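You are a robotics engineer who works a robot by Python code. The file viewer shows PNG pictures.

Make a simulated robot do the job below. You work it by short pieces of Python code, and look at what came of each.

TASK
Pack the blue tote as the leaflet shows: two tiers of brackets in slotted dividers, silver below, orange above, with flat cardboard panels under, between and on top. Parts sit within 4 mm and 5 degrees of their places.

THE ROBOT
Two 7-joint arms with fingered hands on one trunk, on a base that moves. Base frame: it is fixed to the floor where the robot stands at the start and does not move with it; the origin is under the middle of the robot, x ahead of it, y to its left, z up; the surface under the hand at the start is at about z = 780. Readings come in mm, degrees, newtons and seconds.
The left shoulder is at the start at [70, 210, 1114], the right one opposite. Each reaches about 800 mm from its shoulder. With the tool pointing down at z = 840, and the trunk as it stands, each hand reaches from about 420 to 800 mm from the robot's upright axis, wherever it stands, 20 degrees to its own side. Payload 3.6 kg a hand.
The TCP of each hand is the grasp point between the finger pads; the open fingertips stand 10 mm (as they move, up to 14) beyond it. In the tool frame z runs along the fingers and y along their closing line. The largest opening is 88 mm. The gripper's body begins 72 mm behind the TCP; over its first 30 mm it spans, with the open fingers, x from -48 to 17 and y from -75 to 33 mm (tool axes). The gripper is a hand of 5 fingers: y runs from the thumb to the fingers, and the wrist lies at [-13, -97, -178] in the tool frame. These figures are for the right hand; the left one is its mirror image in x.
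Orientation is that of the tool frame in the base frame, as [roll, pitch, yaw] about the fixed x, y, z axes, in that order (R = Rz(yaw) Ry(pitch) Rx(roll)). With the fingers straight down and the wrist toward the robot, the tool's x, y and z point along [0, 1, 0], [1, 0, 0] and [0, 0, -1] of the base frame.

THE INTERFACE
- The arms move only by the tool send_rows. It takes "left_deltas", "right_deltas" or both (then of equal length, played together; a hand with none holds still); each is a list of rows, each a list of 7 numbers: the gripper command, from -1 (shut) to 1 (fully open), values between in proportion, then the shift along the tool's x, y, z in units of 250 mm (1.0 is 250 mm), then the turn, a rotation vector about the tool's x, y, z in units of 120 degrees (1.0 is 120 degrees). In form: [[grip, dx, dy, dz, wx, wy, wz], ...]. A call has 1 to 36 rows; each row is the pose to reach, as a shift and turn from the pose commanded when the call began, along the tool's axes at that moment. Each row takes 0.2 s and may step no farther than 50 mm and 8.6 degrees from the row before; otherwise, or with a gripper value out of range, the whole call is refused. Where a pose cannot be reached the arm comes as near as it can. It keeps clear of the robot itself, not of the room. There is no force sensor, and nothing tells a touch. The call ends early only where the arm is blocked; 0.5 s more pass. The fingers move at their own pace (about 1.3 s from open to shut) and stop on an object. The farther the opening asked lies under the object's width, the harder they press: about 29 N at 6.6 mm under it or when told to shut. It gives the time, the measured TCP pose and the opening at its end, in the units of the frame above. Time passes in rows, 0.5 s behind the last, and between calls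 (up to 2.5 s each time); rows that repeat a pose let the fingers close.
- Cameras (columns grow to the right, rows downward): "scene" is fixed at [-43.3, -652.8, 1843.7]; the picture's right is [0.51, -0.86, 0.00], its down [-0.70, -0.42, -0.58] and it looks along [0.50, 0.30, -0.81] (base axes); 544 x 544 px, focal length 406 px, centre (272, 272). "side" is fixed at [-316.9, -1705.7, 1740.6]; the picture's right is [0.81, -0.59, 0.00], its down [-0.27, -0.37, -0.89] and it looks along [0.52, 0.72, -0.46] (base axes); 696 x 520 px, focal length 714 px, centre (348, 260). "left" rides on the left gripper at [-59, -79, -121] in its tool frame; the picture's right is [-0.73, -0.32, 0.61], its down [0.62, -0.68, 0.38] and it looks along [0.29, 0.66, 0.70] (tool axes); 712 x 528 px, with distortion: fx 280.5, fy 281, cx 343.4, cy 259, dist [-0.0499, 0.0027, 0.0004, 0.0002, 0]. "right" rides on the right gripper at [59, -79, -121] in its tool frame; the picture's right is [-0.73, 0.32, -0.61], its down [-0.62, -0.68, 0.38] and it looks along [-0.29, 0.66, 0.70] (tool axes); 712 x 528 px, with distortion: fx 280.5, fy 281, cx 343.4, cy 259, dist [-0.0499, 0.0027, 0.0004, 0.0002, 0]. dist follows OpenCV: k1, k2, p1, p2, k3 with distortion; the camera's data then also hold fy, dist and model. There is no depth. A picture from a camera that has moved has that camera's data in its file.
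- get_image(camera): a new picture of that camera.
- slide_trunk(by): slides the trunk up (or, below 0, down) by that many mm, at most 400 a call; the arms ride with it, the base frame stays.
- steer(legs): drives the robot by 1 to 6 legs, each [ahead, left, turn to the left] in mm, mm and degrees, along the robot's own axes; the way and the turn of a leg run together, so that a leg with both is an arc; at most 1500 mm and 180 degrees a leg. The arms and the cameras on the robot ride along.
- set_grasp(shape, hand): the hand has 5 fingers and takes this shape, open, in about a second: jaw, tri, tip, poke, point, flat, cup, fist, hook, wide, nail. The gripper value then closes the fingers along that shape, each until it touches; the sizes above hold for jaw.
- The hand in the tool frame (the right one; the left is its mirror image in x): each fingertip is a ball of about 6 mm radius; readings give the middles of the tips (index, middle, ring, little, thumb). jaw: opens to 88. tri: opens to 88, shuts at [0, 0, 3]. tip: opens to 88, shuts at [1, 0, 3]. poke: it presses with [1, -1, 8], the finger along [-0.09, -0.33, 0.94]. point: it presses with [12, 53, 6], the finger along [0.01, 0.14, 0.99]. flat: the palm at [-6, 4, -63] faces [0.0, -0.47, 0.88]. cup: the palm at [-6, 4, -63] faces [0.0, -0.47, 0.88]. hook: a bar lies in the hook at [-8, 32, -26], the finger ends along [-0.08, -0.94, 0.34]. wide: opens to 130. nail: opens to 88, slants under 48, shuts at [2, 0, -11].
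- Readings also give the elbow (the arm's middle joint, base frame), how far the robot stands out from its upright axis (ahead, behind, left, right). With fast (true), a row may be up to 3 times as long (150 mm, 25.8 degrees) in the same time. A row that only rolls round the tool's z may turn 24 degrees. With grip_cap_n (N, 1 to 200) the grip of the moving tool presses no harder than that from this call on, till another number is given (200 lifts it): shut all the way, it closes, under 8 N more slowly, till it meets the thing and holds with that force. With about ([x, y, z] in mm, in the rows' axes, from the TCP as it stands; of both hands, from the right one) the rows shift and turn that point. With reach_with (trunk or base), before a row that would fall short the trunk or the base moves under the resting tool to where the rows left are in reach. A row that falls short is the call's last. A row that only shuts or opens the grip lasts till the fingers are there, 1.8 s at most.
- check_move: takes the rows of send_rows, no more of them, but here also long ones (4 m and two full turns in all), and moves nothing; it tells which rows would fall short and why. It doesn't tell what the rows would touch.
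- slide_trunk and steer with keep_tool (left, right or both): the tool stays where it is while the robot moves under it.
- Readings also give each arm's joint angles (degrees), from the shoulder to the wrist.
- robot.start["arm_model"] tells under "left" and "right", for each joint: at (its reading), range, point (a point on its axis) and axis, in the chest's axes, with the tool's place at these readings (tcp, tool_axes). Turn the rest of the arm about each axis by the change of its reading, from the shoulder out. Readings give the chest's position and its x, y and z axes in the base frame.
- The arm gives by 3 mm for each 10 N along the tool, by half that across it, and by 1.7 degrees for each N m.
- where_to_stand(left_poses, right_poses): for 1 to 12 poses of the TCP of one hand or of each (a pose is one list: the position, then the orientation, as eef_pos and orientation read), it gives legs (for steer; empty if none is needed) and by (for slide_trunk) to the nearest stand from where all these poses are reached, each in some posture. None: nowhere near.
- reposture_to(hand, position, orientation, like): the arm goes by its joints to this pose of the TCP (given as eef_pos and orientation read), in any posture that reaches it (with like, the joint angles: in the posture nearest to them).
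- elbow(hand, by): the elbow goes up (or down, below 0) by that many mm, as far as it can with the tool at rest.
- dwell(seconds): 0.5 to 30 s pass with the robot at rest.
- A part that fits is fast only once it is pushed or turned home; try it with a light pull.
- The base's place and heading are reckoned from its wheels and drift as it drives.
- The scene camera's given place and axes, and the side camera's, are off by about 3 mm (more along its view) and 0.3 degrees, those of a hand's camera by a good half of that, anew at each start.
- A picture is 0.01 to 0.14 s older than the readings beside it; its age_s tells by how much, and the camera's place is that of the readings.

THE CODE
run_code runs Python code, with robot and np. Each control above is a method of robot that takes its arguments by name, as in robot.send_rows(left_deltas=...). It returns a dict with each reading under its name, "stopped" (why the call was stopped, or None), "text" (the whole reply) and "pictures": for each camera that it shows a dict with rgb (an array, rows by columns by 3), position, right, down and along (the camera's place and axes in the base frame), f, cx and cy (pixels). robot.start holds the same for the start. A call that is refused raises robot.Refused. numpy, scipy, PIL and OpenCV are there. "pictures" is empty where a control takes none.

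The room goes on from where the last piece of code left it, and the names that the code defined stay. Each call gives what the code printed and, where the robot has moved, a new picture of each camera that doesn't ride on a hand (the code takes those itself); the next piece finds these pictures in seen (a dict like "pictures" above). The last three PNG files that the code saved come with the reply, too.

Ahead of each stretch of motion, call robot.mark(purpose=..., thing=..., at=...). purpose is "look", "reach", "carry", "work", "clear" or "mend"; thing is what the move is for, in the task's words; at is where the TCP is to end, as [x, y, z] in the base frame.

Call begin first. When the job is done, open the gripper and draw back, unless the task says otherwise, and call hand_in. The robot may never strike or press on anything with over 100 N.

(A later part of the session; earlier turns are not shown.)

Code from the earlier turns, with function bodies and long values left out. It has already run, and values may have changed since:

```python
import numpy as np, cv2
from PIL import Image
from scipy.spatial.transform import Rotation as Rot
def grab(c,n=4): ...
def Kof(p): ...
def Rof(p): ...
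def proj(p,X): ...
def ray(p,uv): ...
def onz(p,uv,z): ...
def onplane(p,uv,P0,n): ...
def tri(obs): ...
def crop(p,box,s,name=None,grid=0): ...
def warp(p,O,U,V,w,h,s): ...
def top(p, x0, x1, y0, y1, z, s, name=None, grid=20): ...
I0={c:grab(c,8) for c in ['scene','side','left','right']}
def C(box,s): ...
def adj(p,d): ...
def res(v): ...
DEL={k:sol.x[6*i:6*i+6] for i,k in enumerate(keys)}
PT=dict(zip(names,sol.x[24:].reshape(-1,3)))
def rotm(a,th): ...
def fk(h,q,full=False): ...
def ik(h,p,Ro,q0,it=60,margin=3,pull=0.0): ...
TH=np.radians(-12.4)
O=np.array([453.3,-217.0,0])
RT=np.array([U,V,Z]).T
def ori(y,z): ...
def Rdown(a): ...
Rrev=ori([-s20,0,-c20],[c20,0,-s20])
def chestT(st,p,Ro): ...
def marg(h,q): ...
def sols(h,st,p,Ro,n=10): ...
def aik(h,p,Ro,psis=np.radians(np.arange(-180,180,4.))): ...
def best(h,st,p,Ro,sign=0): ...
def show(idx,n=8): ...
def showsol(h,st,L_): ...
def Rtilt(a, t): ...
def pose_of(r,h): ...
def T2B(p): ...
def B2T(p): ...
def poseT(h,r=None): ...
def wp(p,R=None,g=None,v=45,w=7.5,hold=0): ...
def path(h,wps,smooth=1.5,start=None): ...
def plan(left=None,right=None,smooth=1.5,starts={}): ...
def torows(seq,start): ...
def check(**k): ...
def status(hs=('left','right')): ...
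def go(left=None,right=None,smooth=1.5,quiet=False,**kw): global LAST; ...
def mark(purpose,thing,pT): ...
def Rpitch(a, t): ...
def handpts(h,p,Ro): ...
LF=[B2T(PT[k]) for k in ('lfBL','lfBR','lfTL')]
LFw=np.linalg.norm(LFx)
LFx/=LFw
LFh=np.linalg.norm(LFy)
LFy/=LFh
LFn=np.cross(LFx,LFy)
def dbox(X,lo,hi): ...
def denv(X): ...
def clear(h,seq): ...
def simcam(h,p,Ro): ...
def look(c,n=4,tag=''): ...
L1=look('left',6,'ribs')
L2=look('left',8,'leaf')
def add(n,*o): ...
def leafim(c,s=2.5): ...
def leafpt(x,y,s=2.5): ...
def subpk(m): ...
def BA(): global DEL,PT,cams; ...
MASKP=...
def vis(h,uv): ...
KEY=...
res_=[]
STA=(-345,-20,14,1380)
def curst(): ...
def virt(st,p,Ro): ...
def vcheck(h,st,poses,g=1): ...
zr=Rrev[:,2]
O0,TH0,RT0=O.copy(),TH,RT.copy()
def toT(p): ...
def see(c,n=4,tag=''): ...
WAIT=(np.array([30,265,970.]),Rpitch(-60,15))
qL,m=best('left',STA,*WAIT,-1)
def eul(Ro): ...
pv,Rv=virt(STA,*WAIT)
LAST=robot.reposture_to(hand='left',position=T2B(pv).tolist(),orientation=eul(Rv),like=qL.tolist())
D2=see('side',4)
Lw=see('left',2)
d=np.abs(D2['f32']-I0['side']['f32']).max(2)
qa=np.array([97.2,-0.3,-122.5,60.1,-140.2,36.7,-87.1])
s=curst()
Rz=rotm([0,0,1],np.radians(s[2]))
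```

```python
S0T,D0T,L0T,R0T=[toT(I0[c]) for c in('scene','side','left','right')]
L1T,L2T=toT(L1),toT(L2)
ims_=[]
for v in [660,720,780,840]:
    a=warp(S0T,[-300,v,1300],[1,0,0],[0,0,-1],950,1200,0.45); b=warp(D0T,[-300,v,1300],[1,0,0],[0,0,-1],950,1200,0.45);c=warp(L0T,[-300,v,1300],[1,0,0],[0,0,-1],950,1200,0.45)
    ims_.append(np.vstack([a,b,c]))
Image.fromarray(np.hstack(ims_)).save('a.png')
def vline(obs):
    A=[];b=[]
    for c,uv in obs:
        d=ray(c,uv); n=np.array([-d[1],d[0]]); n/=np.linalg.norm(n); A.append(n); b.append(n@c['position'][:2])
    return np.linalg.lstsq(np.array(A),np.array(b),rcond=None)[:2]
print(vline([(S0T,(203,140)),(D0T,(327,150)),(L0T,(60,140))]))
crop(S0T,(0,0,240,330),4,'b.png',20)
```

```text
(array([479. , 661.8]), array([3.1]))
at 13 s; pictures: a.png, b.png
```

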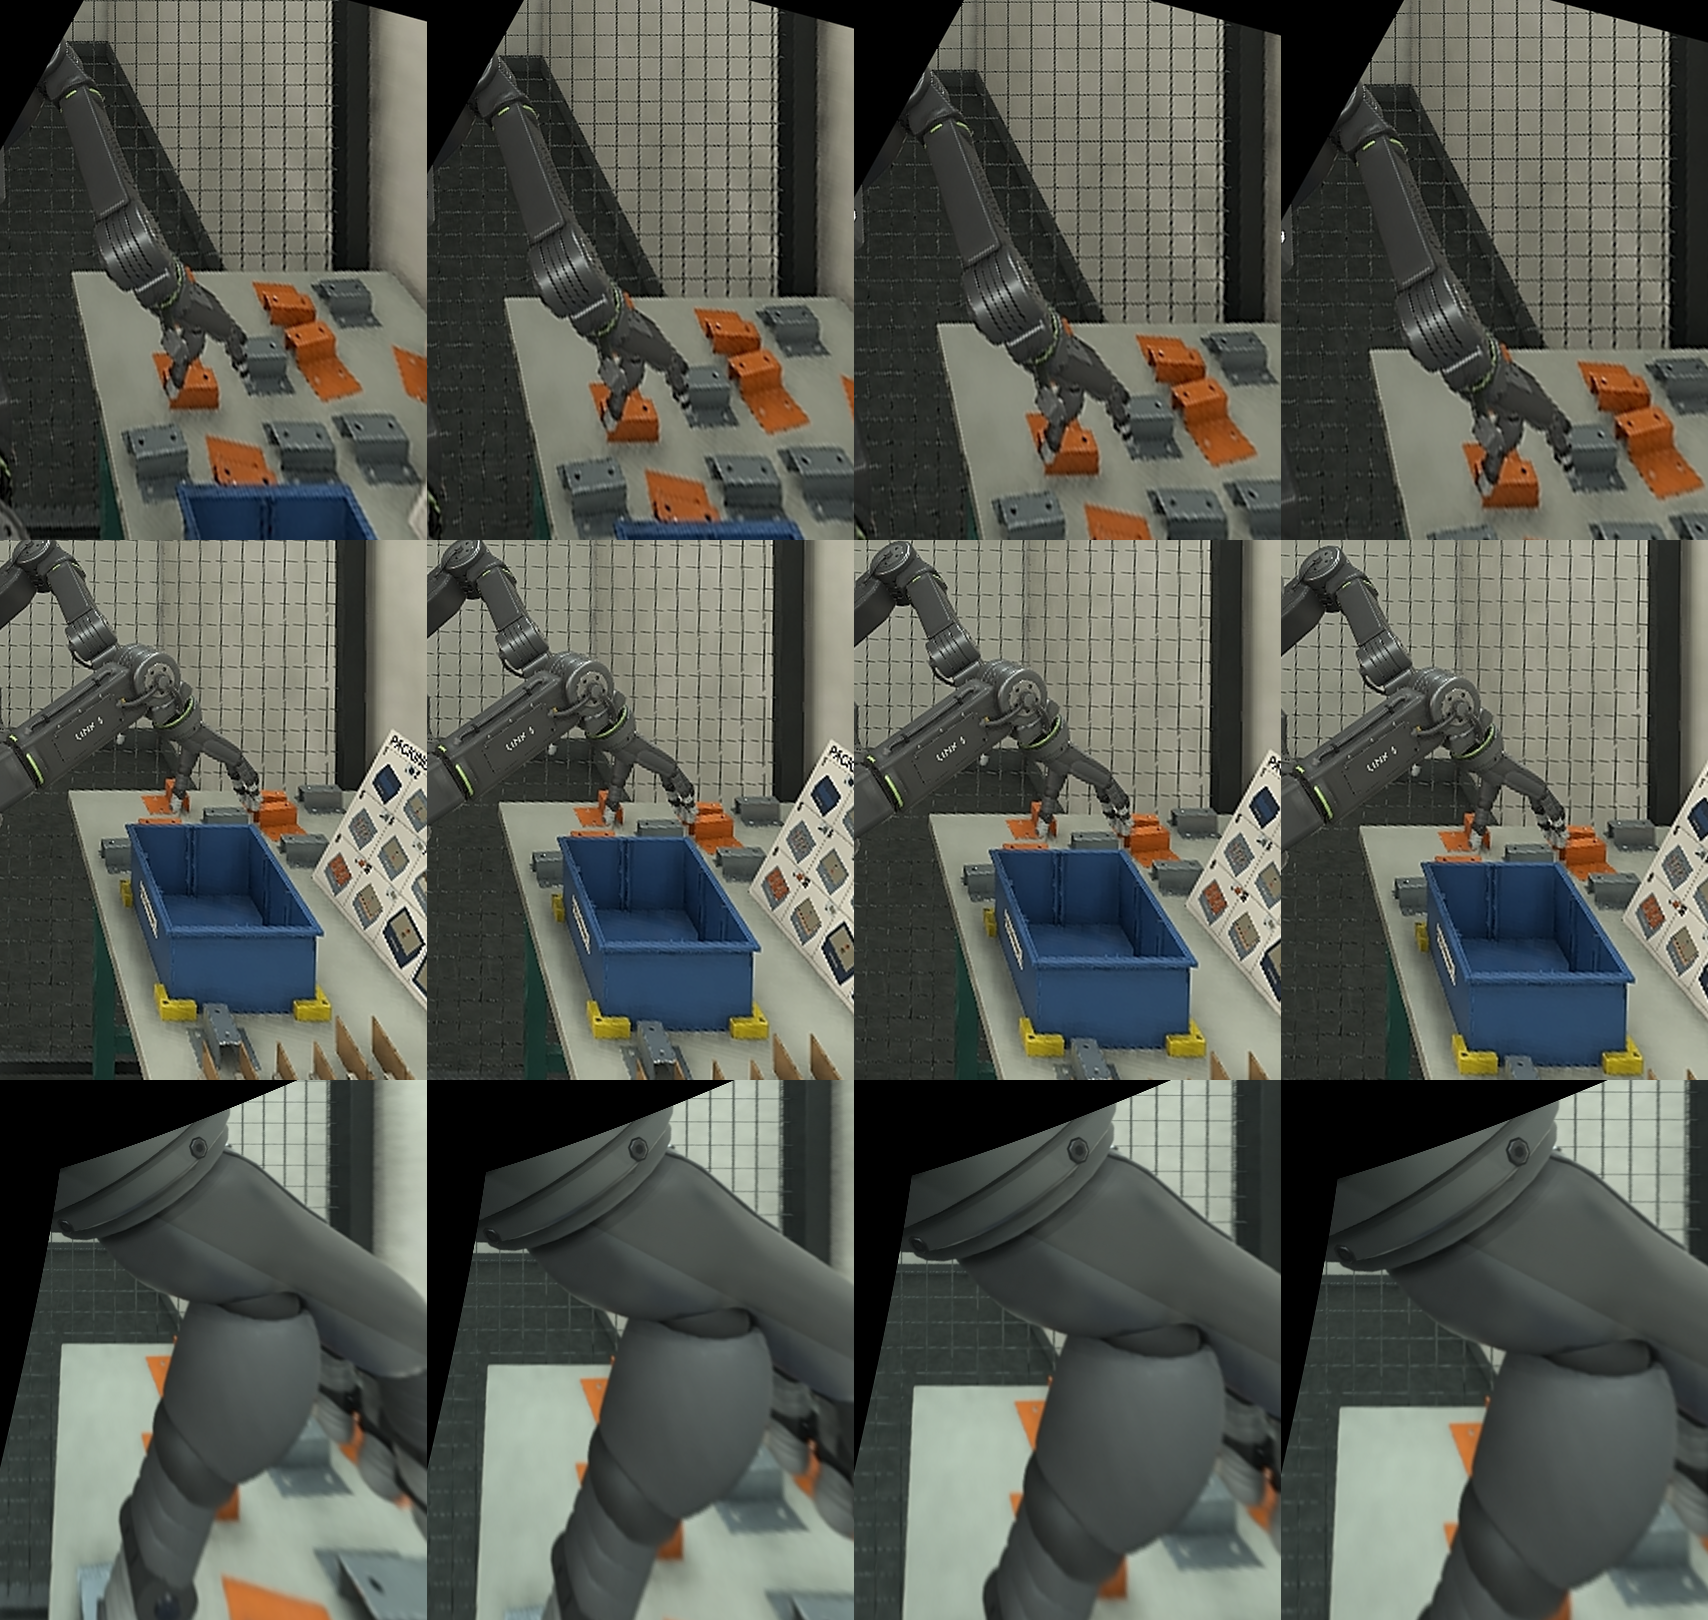

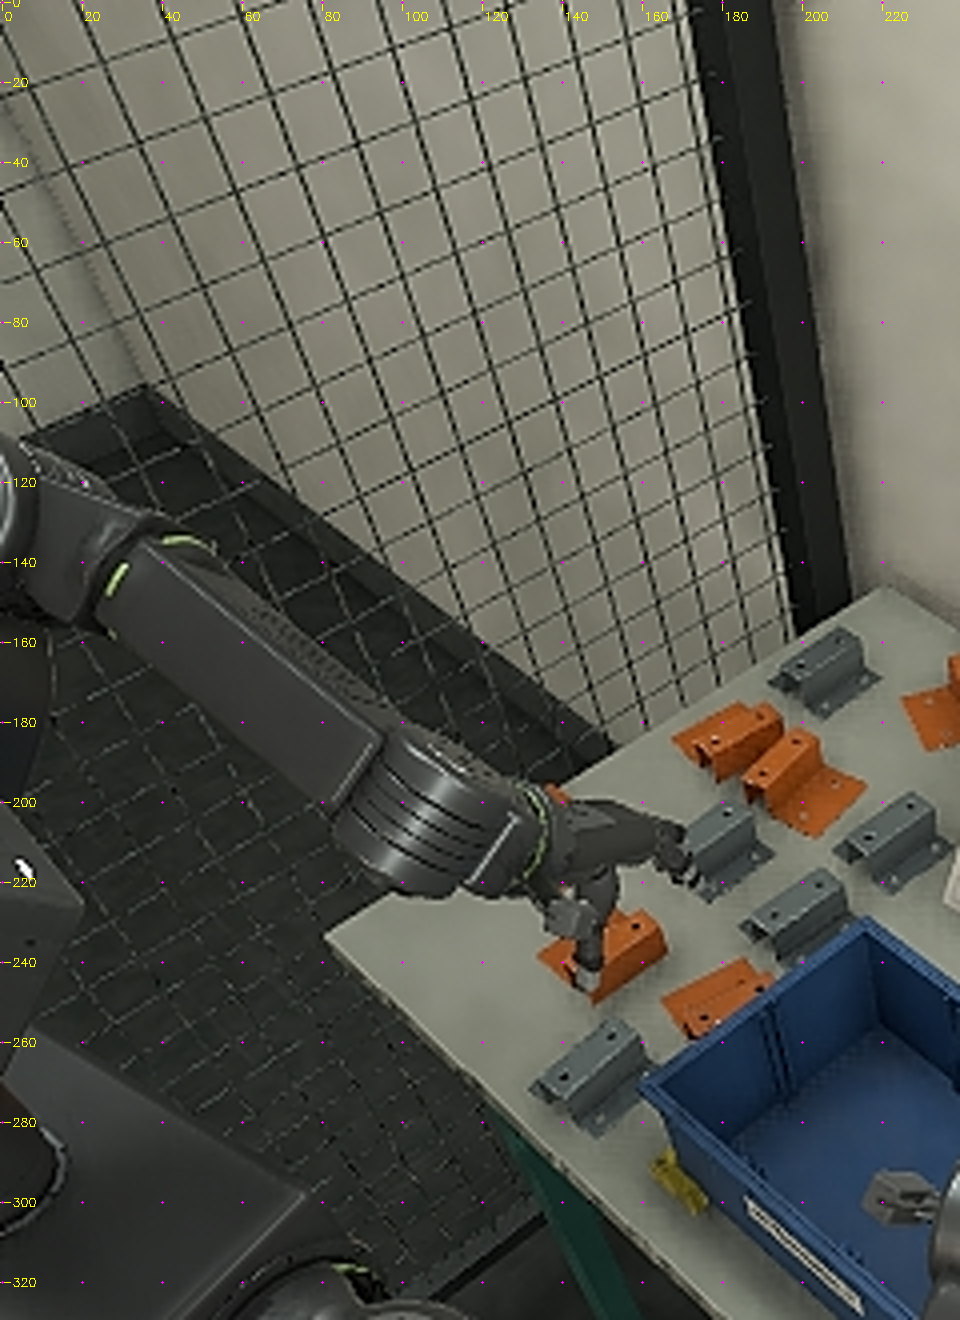

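```python
FENCE=650
def denv(X):
    Y=(X-LF[0])@np.array([LFx,LFy,LFn]).T
    d={'leaf':dbox(Y,[0,0,-5],[LFw,LFh,0]),'table':X[:,2]-782,'fence':FENCE-X[:,1],'wall':500-X[:,0]}
    d['tote']=np.min([dbox(X,[100,-161,780],[111,161,904]),dbox(X,[-111,-161,780],[-100,161,904]),dbox(X,[-111,150,780],[111,161,904]),dbox(X,[-111,-161,780],[111,-150,904])],0)
    d['div']=dbox(X,[-92,-536,780],[152,-235,833]); d['tab2']=dbox(X,[-165,-1500,0],[520,-580,843])
    return d
def drive(st):
    global LAST
    s=curst(); d=rotm([0,0,1],np.radians(s[2])).T@np.array([st[0]-s[0],st[1]-s[1],0]); dh=st[2]-s[2]
    a=np.radians(dh)
    if abs(a)>1e-3:
        M=np.array([[np.sin(a),-(1-np.cos(a))],[1-np.cos(a),np.sin(a)]])/a; d[:2]=np.linalg.solve(M,d[:2])
    LAST=robot.steer(legs=[[float(d[0]),float(d[1]),float(dh)]]); print(LAST['robot x, y, heading'],np.round(curst(),1),LAST['stopped'])
STA=(-345,-20,12.4,1378)
mark('reach','first cardboard panel',(305,-385,879))
drive(STA); status()
LAST=robot.set_grasp(shape='tip',hand='right'); print(LAST['right_fingertips'],LAST['right_width'])
Lw=see('left',4); Rw=see('right',4)
Image.fromarray(Lw['rgb']).save('a.png'); Image.fromarray(Rw['rgb']).save('b.png')
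```

```text
[114.2, -156.8, -0.1] [-344.5  -16.    12.3 1378.1] None
left T [ 77.3 266.9 953.5] y [0.341, -0.931, 0.133] z [0.289, -0.03, -0.957] w 87.6 q [39.6, 56.4, -71.6, 94.7, 99.6, -30.2, -74.4] elb [-244.  467. 1233.]
right T [  64.1 -410.2 1403.5] y [0.977, 0.211, -0.003] z [-0.004, 0.001, -1.0] w 87.8 q [72.4, 116.0, -38.7, 114.8, 109.1, -81.0, 7.4] elb [-275. -505. 1436.]
t 15.1 chest [-345.  -16. 1378.] stopped None
[[-0.8, 47.8, 2.1], [-7.7, -3.2, -38.0], [-20.3, -5.7, -43.2], [-30.9, -7.7, -46.8], [0.4, -50.4, 1.0]] 85.7
at 16 s; pictures: scene, side, a.png, b.png
```

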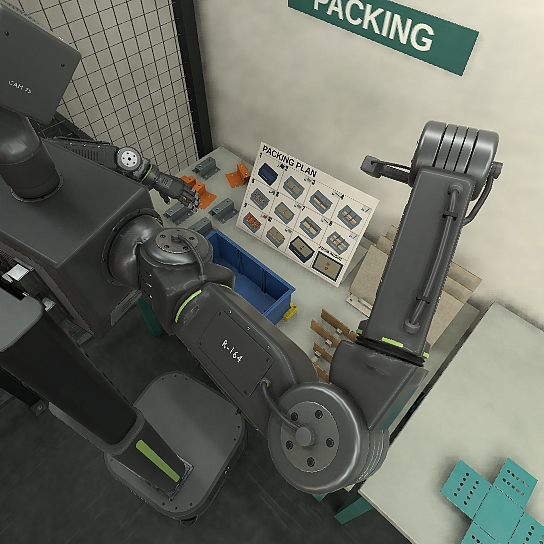

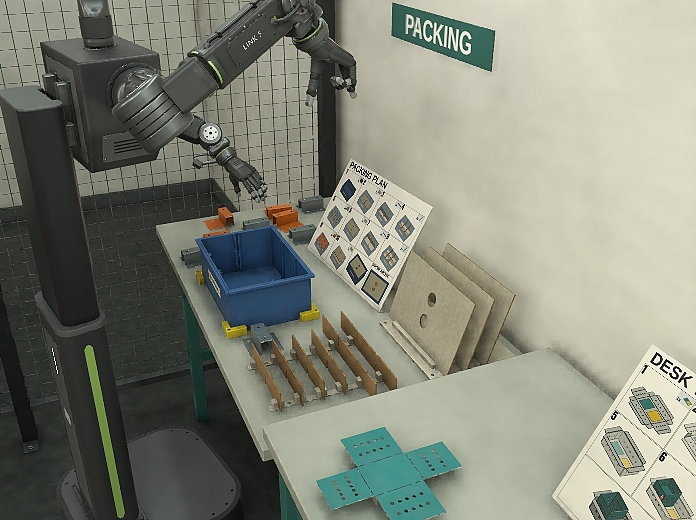

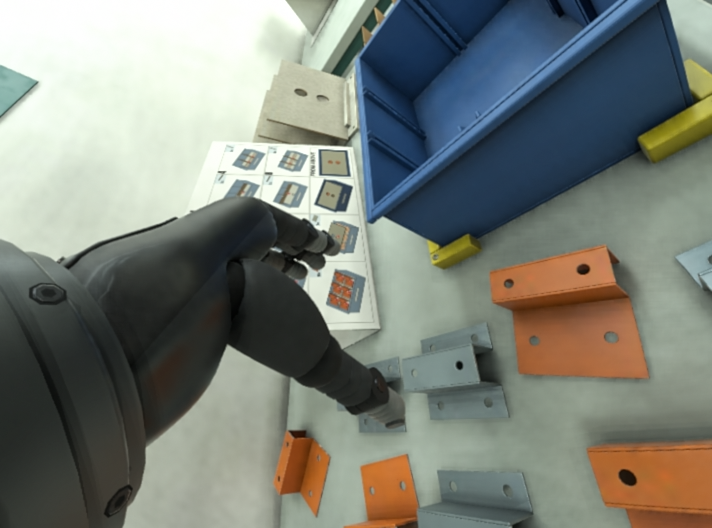

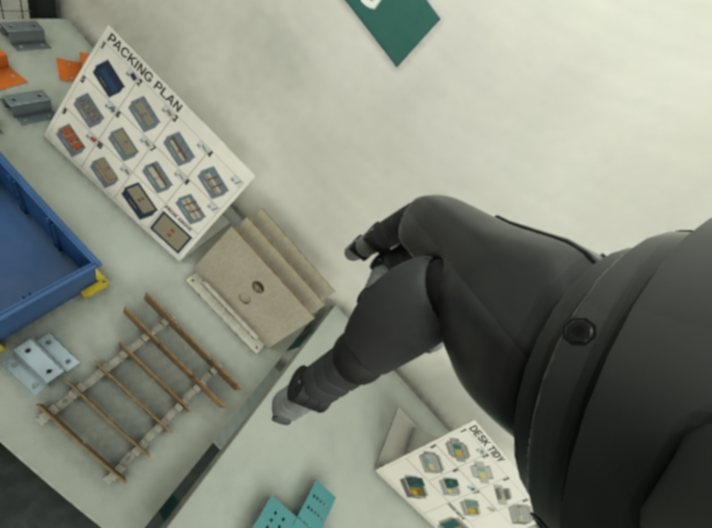

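```python
HC=np.array([304.3,-385.9,879.4]); zr=Rrev[:,2]
p0,R0_=poseT('right'); ax=np.array([0,0.6035,0.7974])
Rm1=R0_@rotm(ax,np.radians(-90)); pre=HC-75*zr
print(Rm1[:,1],np.degrees(Rot.from_matrix(Rm1.T@Rrev).magnitude()))
WAIT=(np.array([30,265,980.]),Rpitch(-62,15))
mv=dict(right=[wp((150,-395,1160),Rm1,g=0.5),wp(pre,Rrev,g=0.0,v=40)],left=[wp(*WAIT,v=15,w=3)])
pl=check(**mv); print(clear('right',pl['right']),clear('left',pl['left']))
```

```text
[ 0.2  0.9 -0.5] 80.45156632859448
25 rows: every row is in reach
left fingertips at the last pose, as now bent (base frame): [[547.0, -13.0, 992.0], [561.0, -11.0, 991.0], [574.0, -6.0, 994.0], [585.0, 3.0, 1009.0], [526.0, 80.0, 967.0]]
right fingertips at the last pose, as now bent (base frame): [[584.0, -642.0, 860.0], [566.0, -630.0, 922.0], [565.0, -617.0, 926.0], [564.0, -606.0, 929.0], [616.0, -649.0, 953.0]]
{'leaf': (166, 24, 6), 'table': (68, 24, 4), 'fence': (966, 17, 8), 'wall': (241, 24, 0), 'tote': (180, 22, 10), 'div': (45, 24, 7), 'tab2': (179, 24, 7)} {'leaf': (184, 0, 5), 'table': (155, 0, 0), 'fence': (207, 24, 14), 'wall': (371, 0, 6), 'tote': (71, 0, 3), 'div': (464, 0, 3), 'tab2': (801, 1, 3)}
at 16 s; pictures: scene, side
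```

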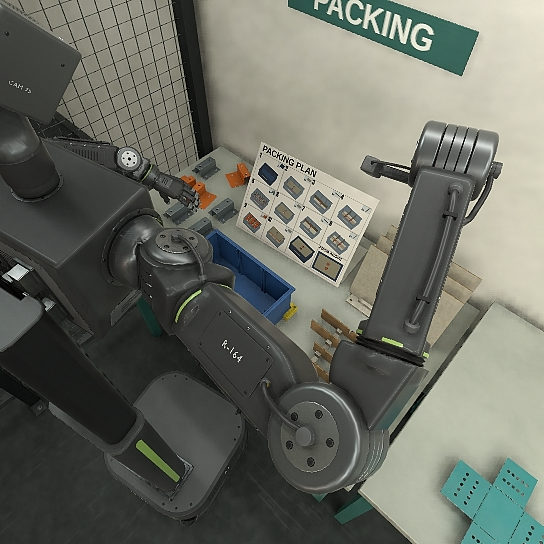

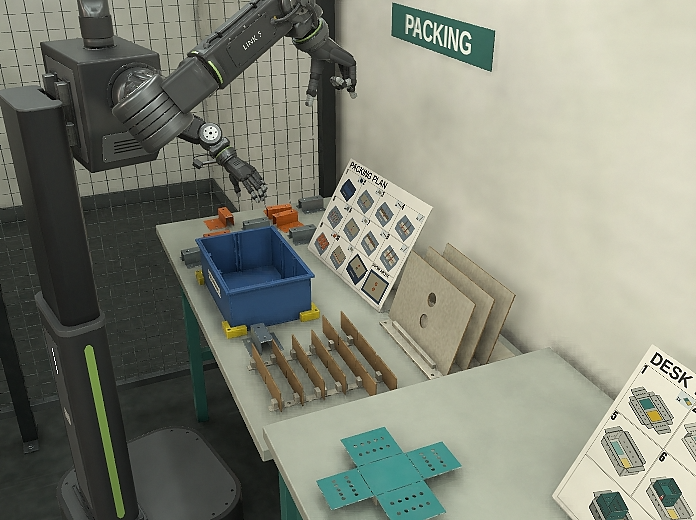

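```python
mark('reach','first cardboard panel',HC)
go(**mv)
print(LAST['right_fingertips'])
Rp=see('right',6,'pre p1'); Lw2=see('left',6,'wait')
Image.fromarray(Rp['rgb']).resize((1424,1056),Image.BICUBIC).save('a.png'); Image.fromarray(Lw2['rgb']).resize((1424,1056),Image.BICUBIC).save('b.png')
```

```text
left T [ 29.2 262.7 982.1] y [0.447, -0.858, 0.254] z [0.117, -0.225, -0.967] w 87.6 q [34.1, 63.1, -66.0, 99.8, 115.8, -35.7, -74.3] elb [-277.  482. 1253.]
right T [ 236.6 -387.   903.6] y [-0.34, -0.0, -0.94] z [0.94, -0.004, -0.34] w 45.0 q [38.2, 67.5, -85.2, 80.8, 26.2, -22.4, -107.3] elb [ -83. -452. 1266.]
t 22.0 chest [-342.  -16. 1380.] stopped None
[[-0.4, 28.3, 3.5], [-6.5, -3.3, -40.6], [-21.2, -6.1, -46.5], [-30.3, -7.1, -52.2], [-0.2, -28.5, 3.2]]
at 22 s; pictures: scene, side, a.png, b.png
```

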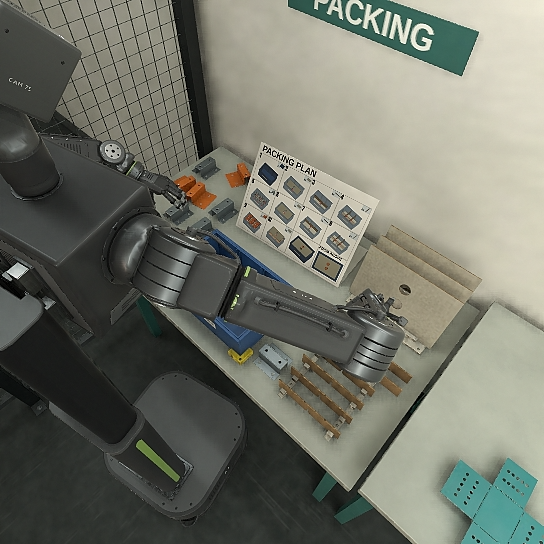

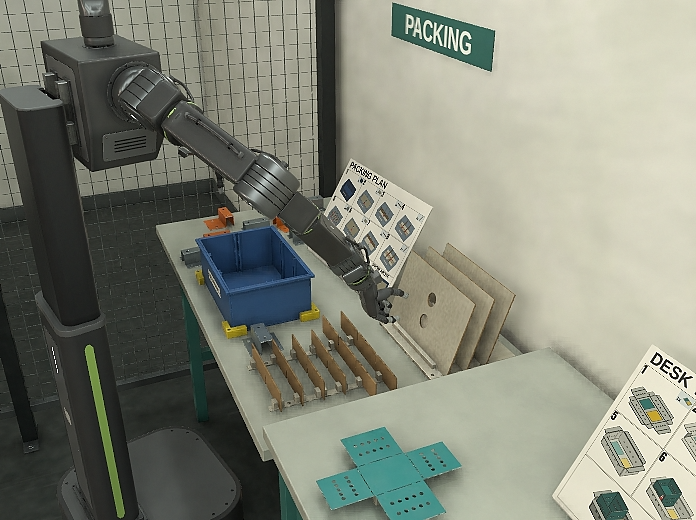

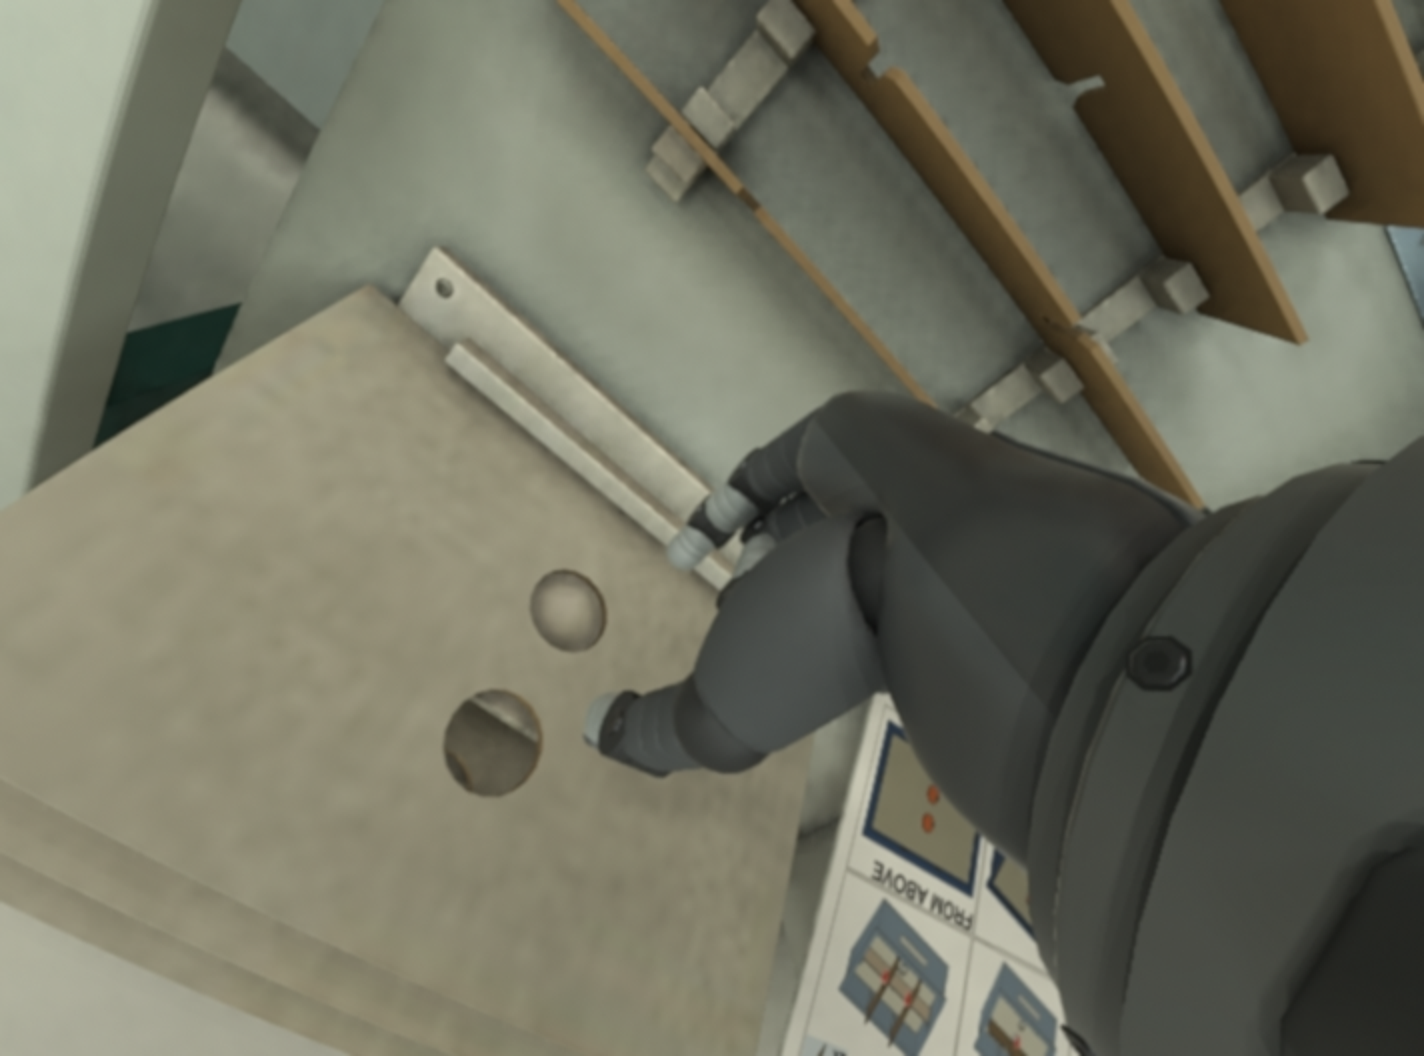

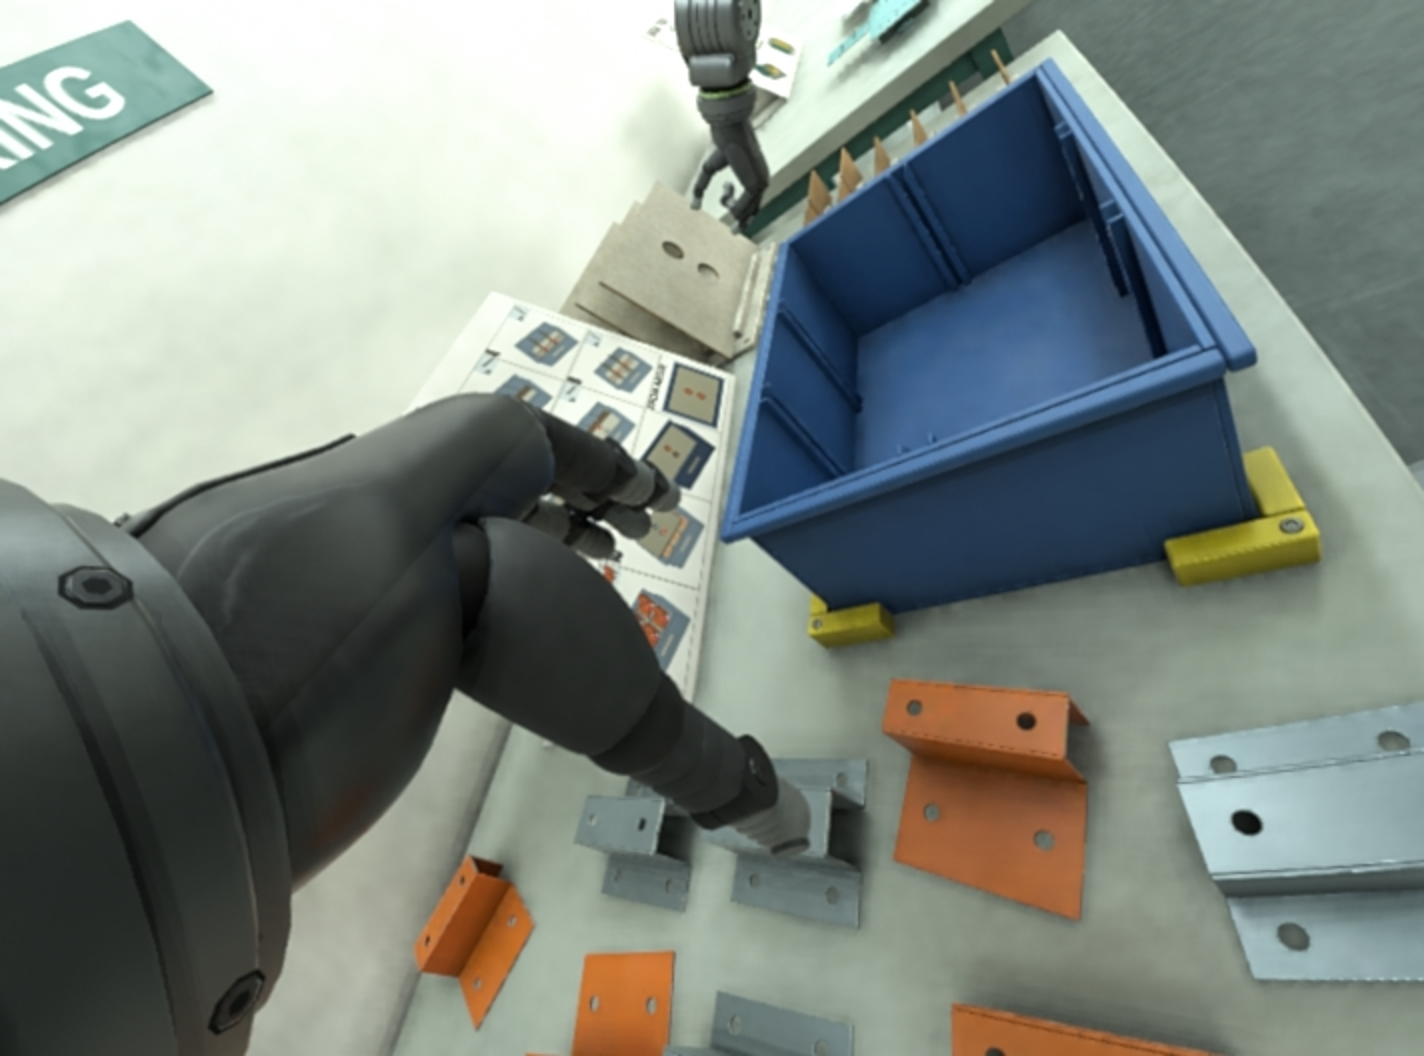

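```python
s20,c20=np.sin(np.radians(20)),np.cos(np.radians(20))
upv=np.array([s20,0,c20]); nrm=np.array([c20,0,-s20])
def gridim(im,s,x0,y0,step,sx=1,sy=1):
    im=np.ascontiguousarray(im); H,W=im.shape[:2]
    xs=[x for x in range(-2000,2000,step) if 0<=(x-x0)*sx*s<W]; ys=[y for y in range(-2000,2000,step) if 0<=(y-y0)*sy*s<H]
    for x in xs:
        cv2.putText(im,str(x),(int((x-x0)*sx*s)-10,12),0,.4,(255,255,0),1)
        for y in ys: cv2.circle(im,(int(round((x-x0)*sx*s)),int(round((y-y0)*sy*s))),1,(255,0,255),-1)
    for y in ys: cv2.putText(im,str(y),(0,int((y-y0)*sy*s)+4),0,.4,(255,255,0),1)
    return im
def pview(c,P0,hw,hh,s,step=10):
    return gridim(warp(c,P0+hw*np.array([0,1,0])+hh*upv,[0,-1,0],-upv,2*hw,2*hh,s),s,hw,hh,step,-1,-1)
Image.fromarray(pview(Rp,HC,160,120,4.5,20)).save('a.png')
Image.fromarray(np.hstack([pview(c,HC,30,60,6) for c in (Rp,Lw2,S0T,D0T)])).save('b.png')
im1=crop(Lw2,(270,80,400,195),6); im2=crop(Rw,(180,200,310,315),6)
Image.fromarray(np.hstack([im1,im2])).save('c.png')
```

```text
at 22 s; pictures: a.png, b.png, c.png
```

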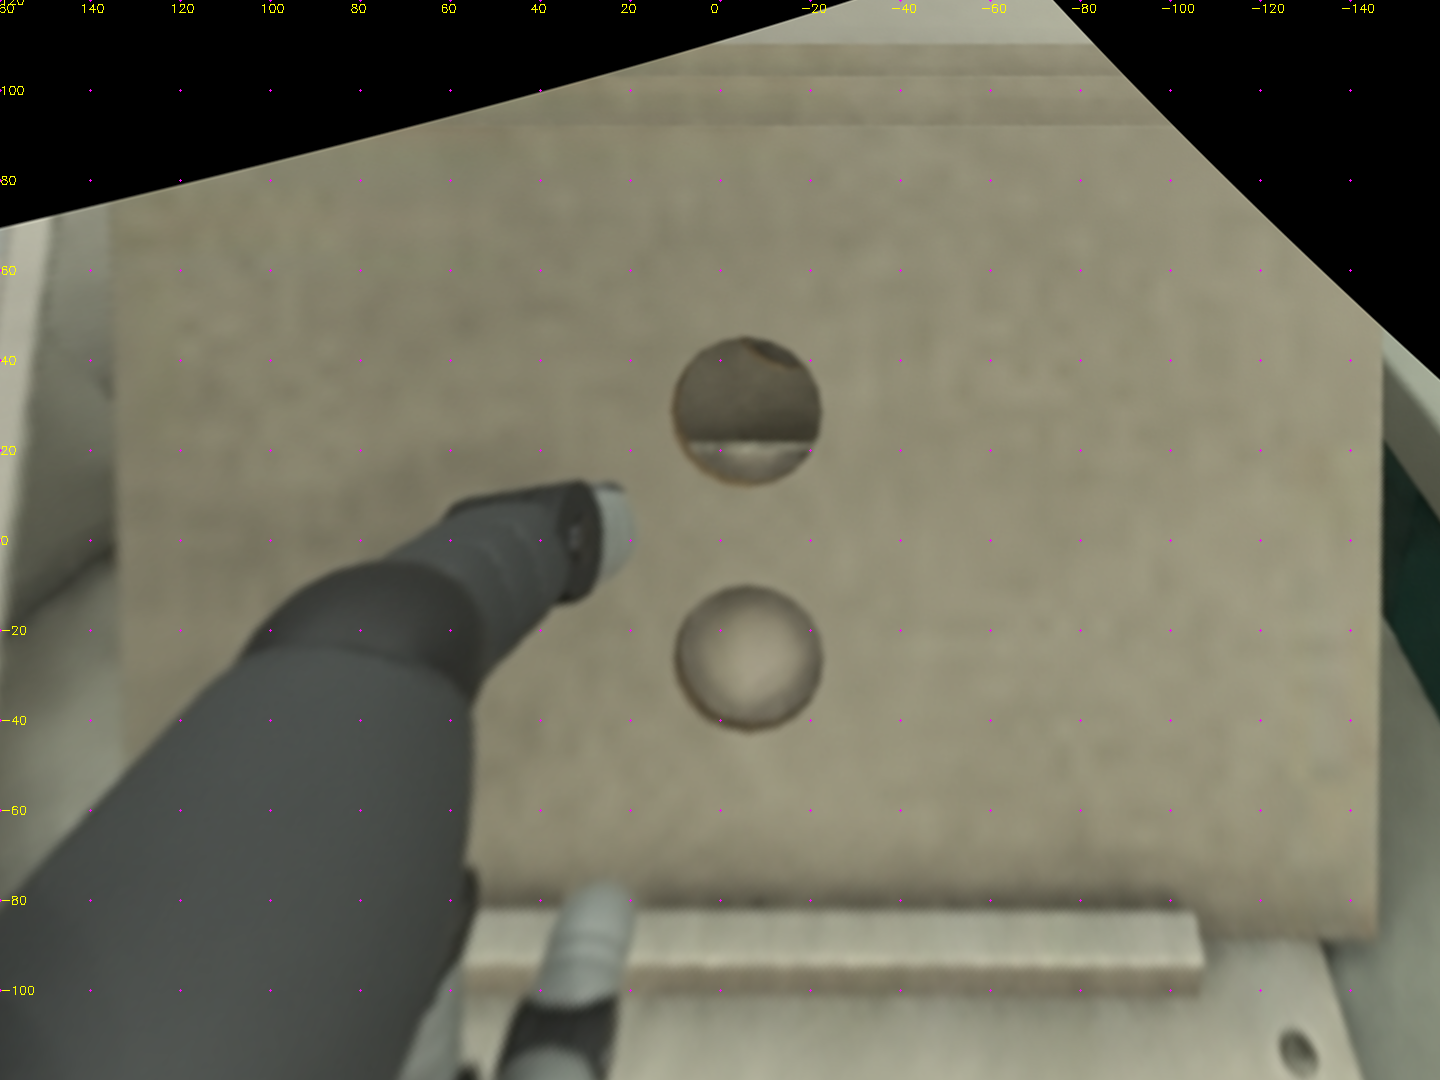

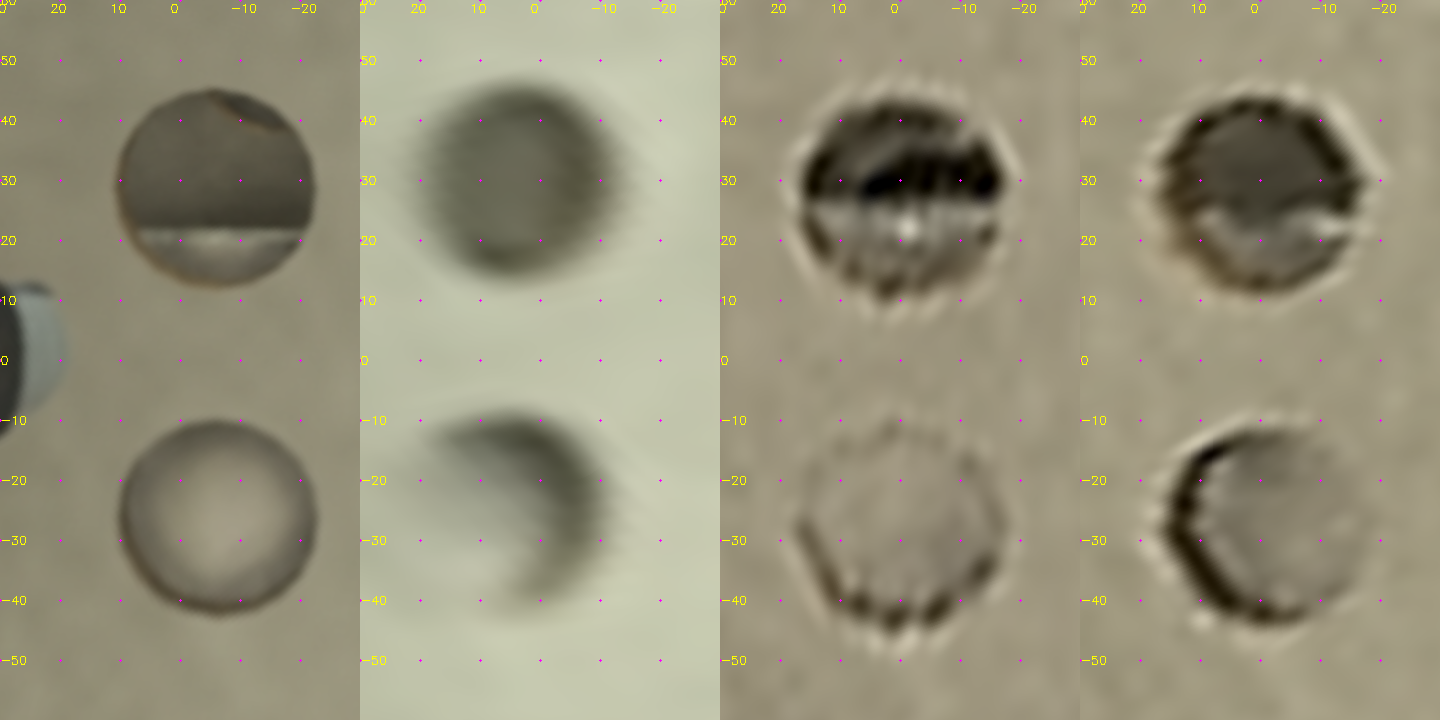

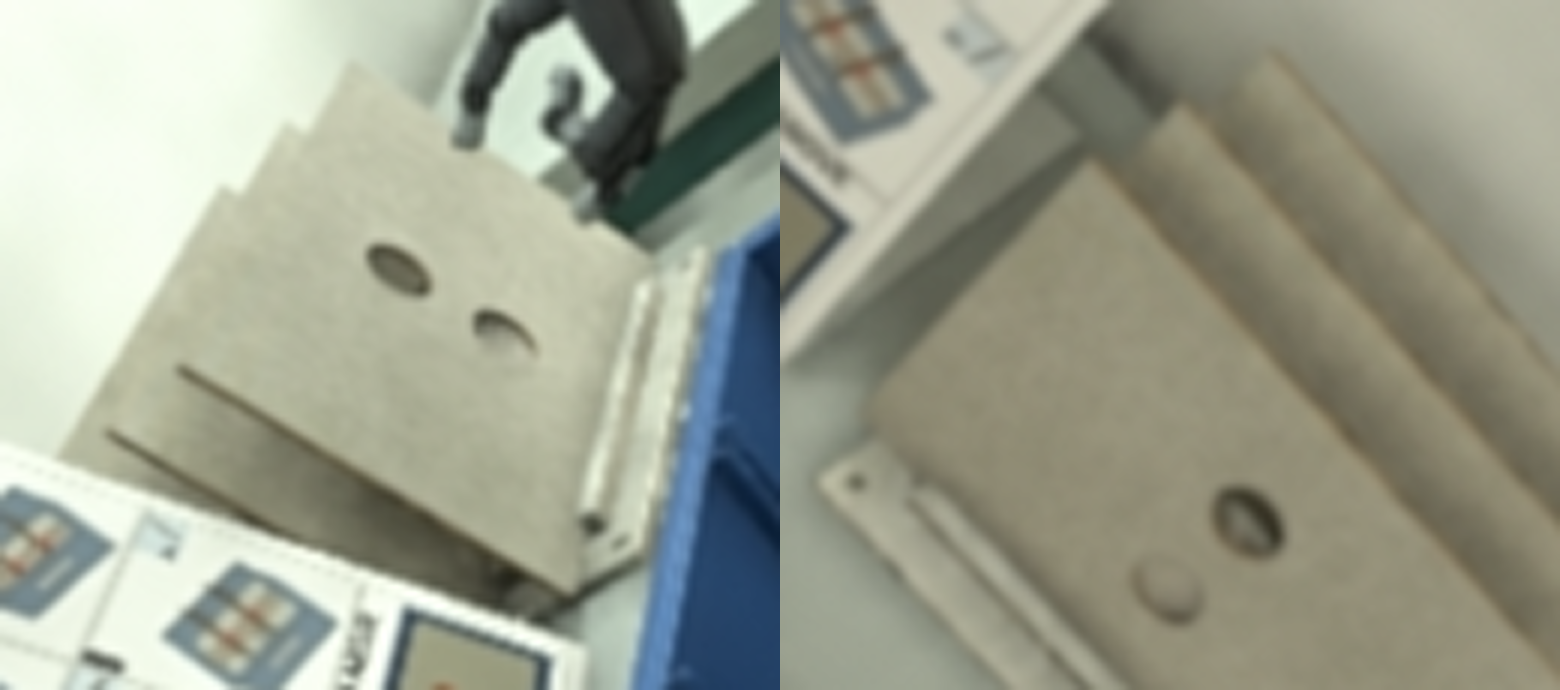

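```python
crop(Lw2,(345,20,665,330),4.5,'a.png',20)
crop(Lw2,(195,325,712,528),3,'b.png',20)
crop(Rp,(170,0,712,330),2.8,'c.png',20)
```

```text
at 22 s; pictures: a.png, b.png, c.png
```

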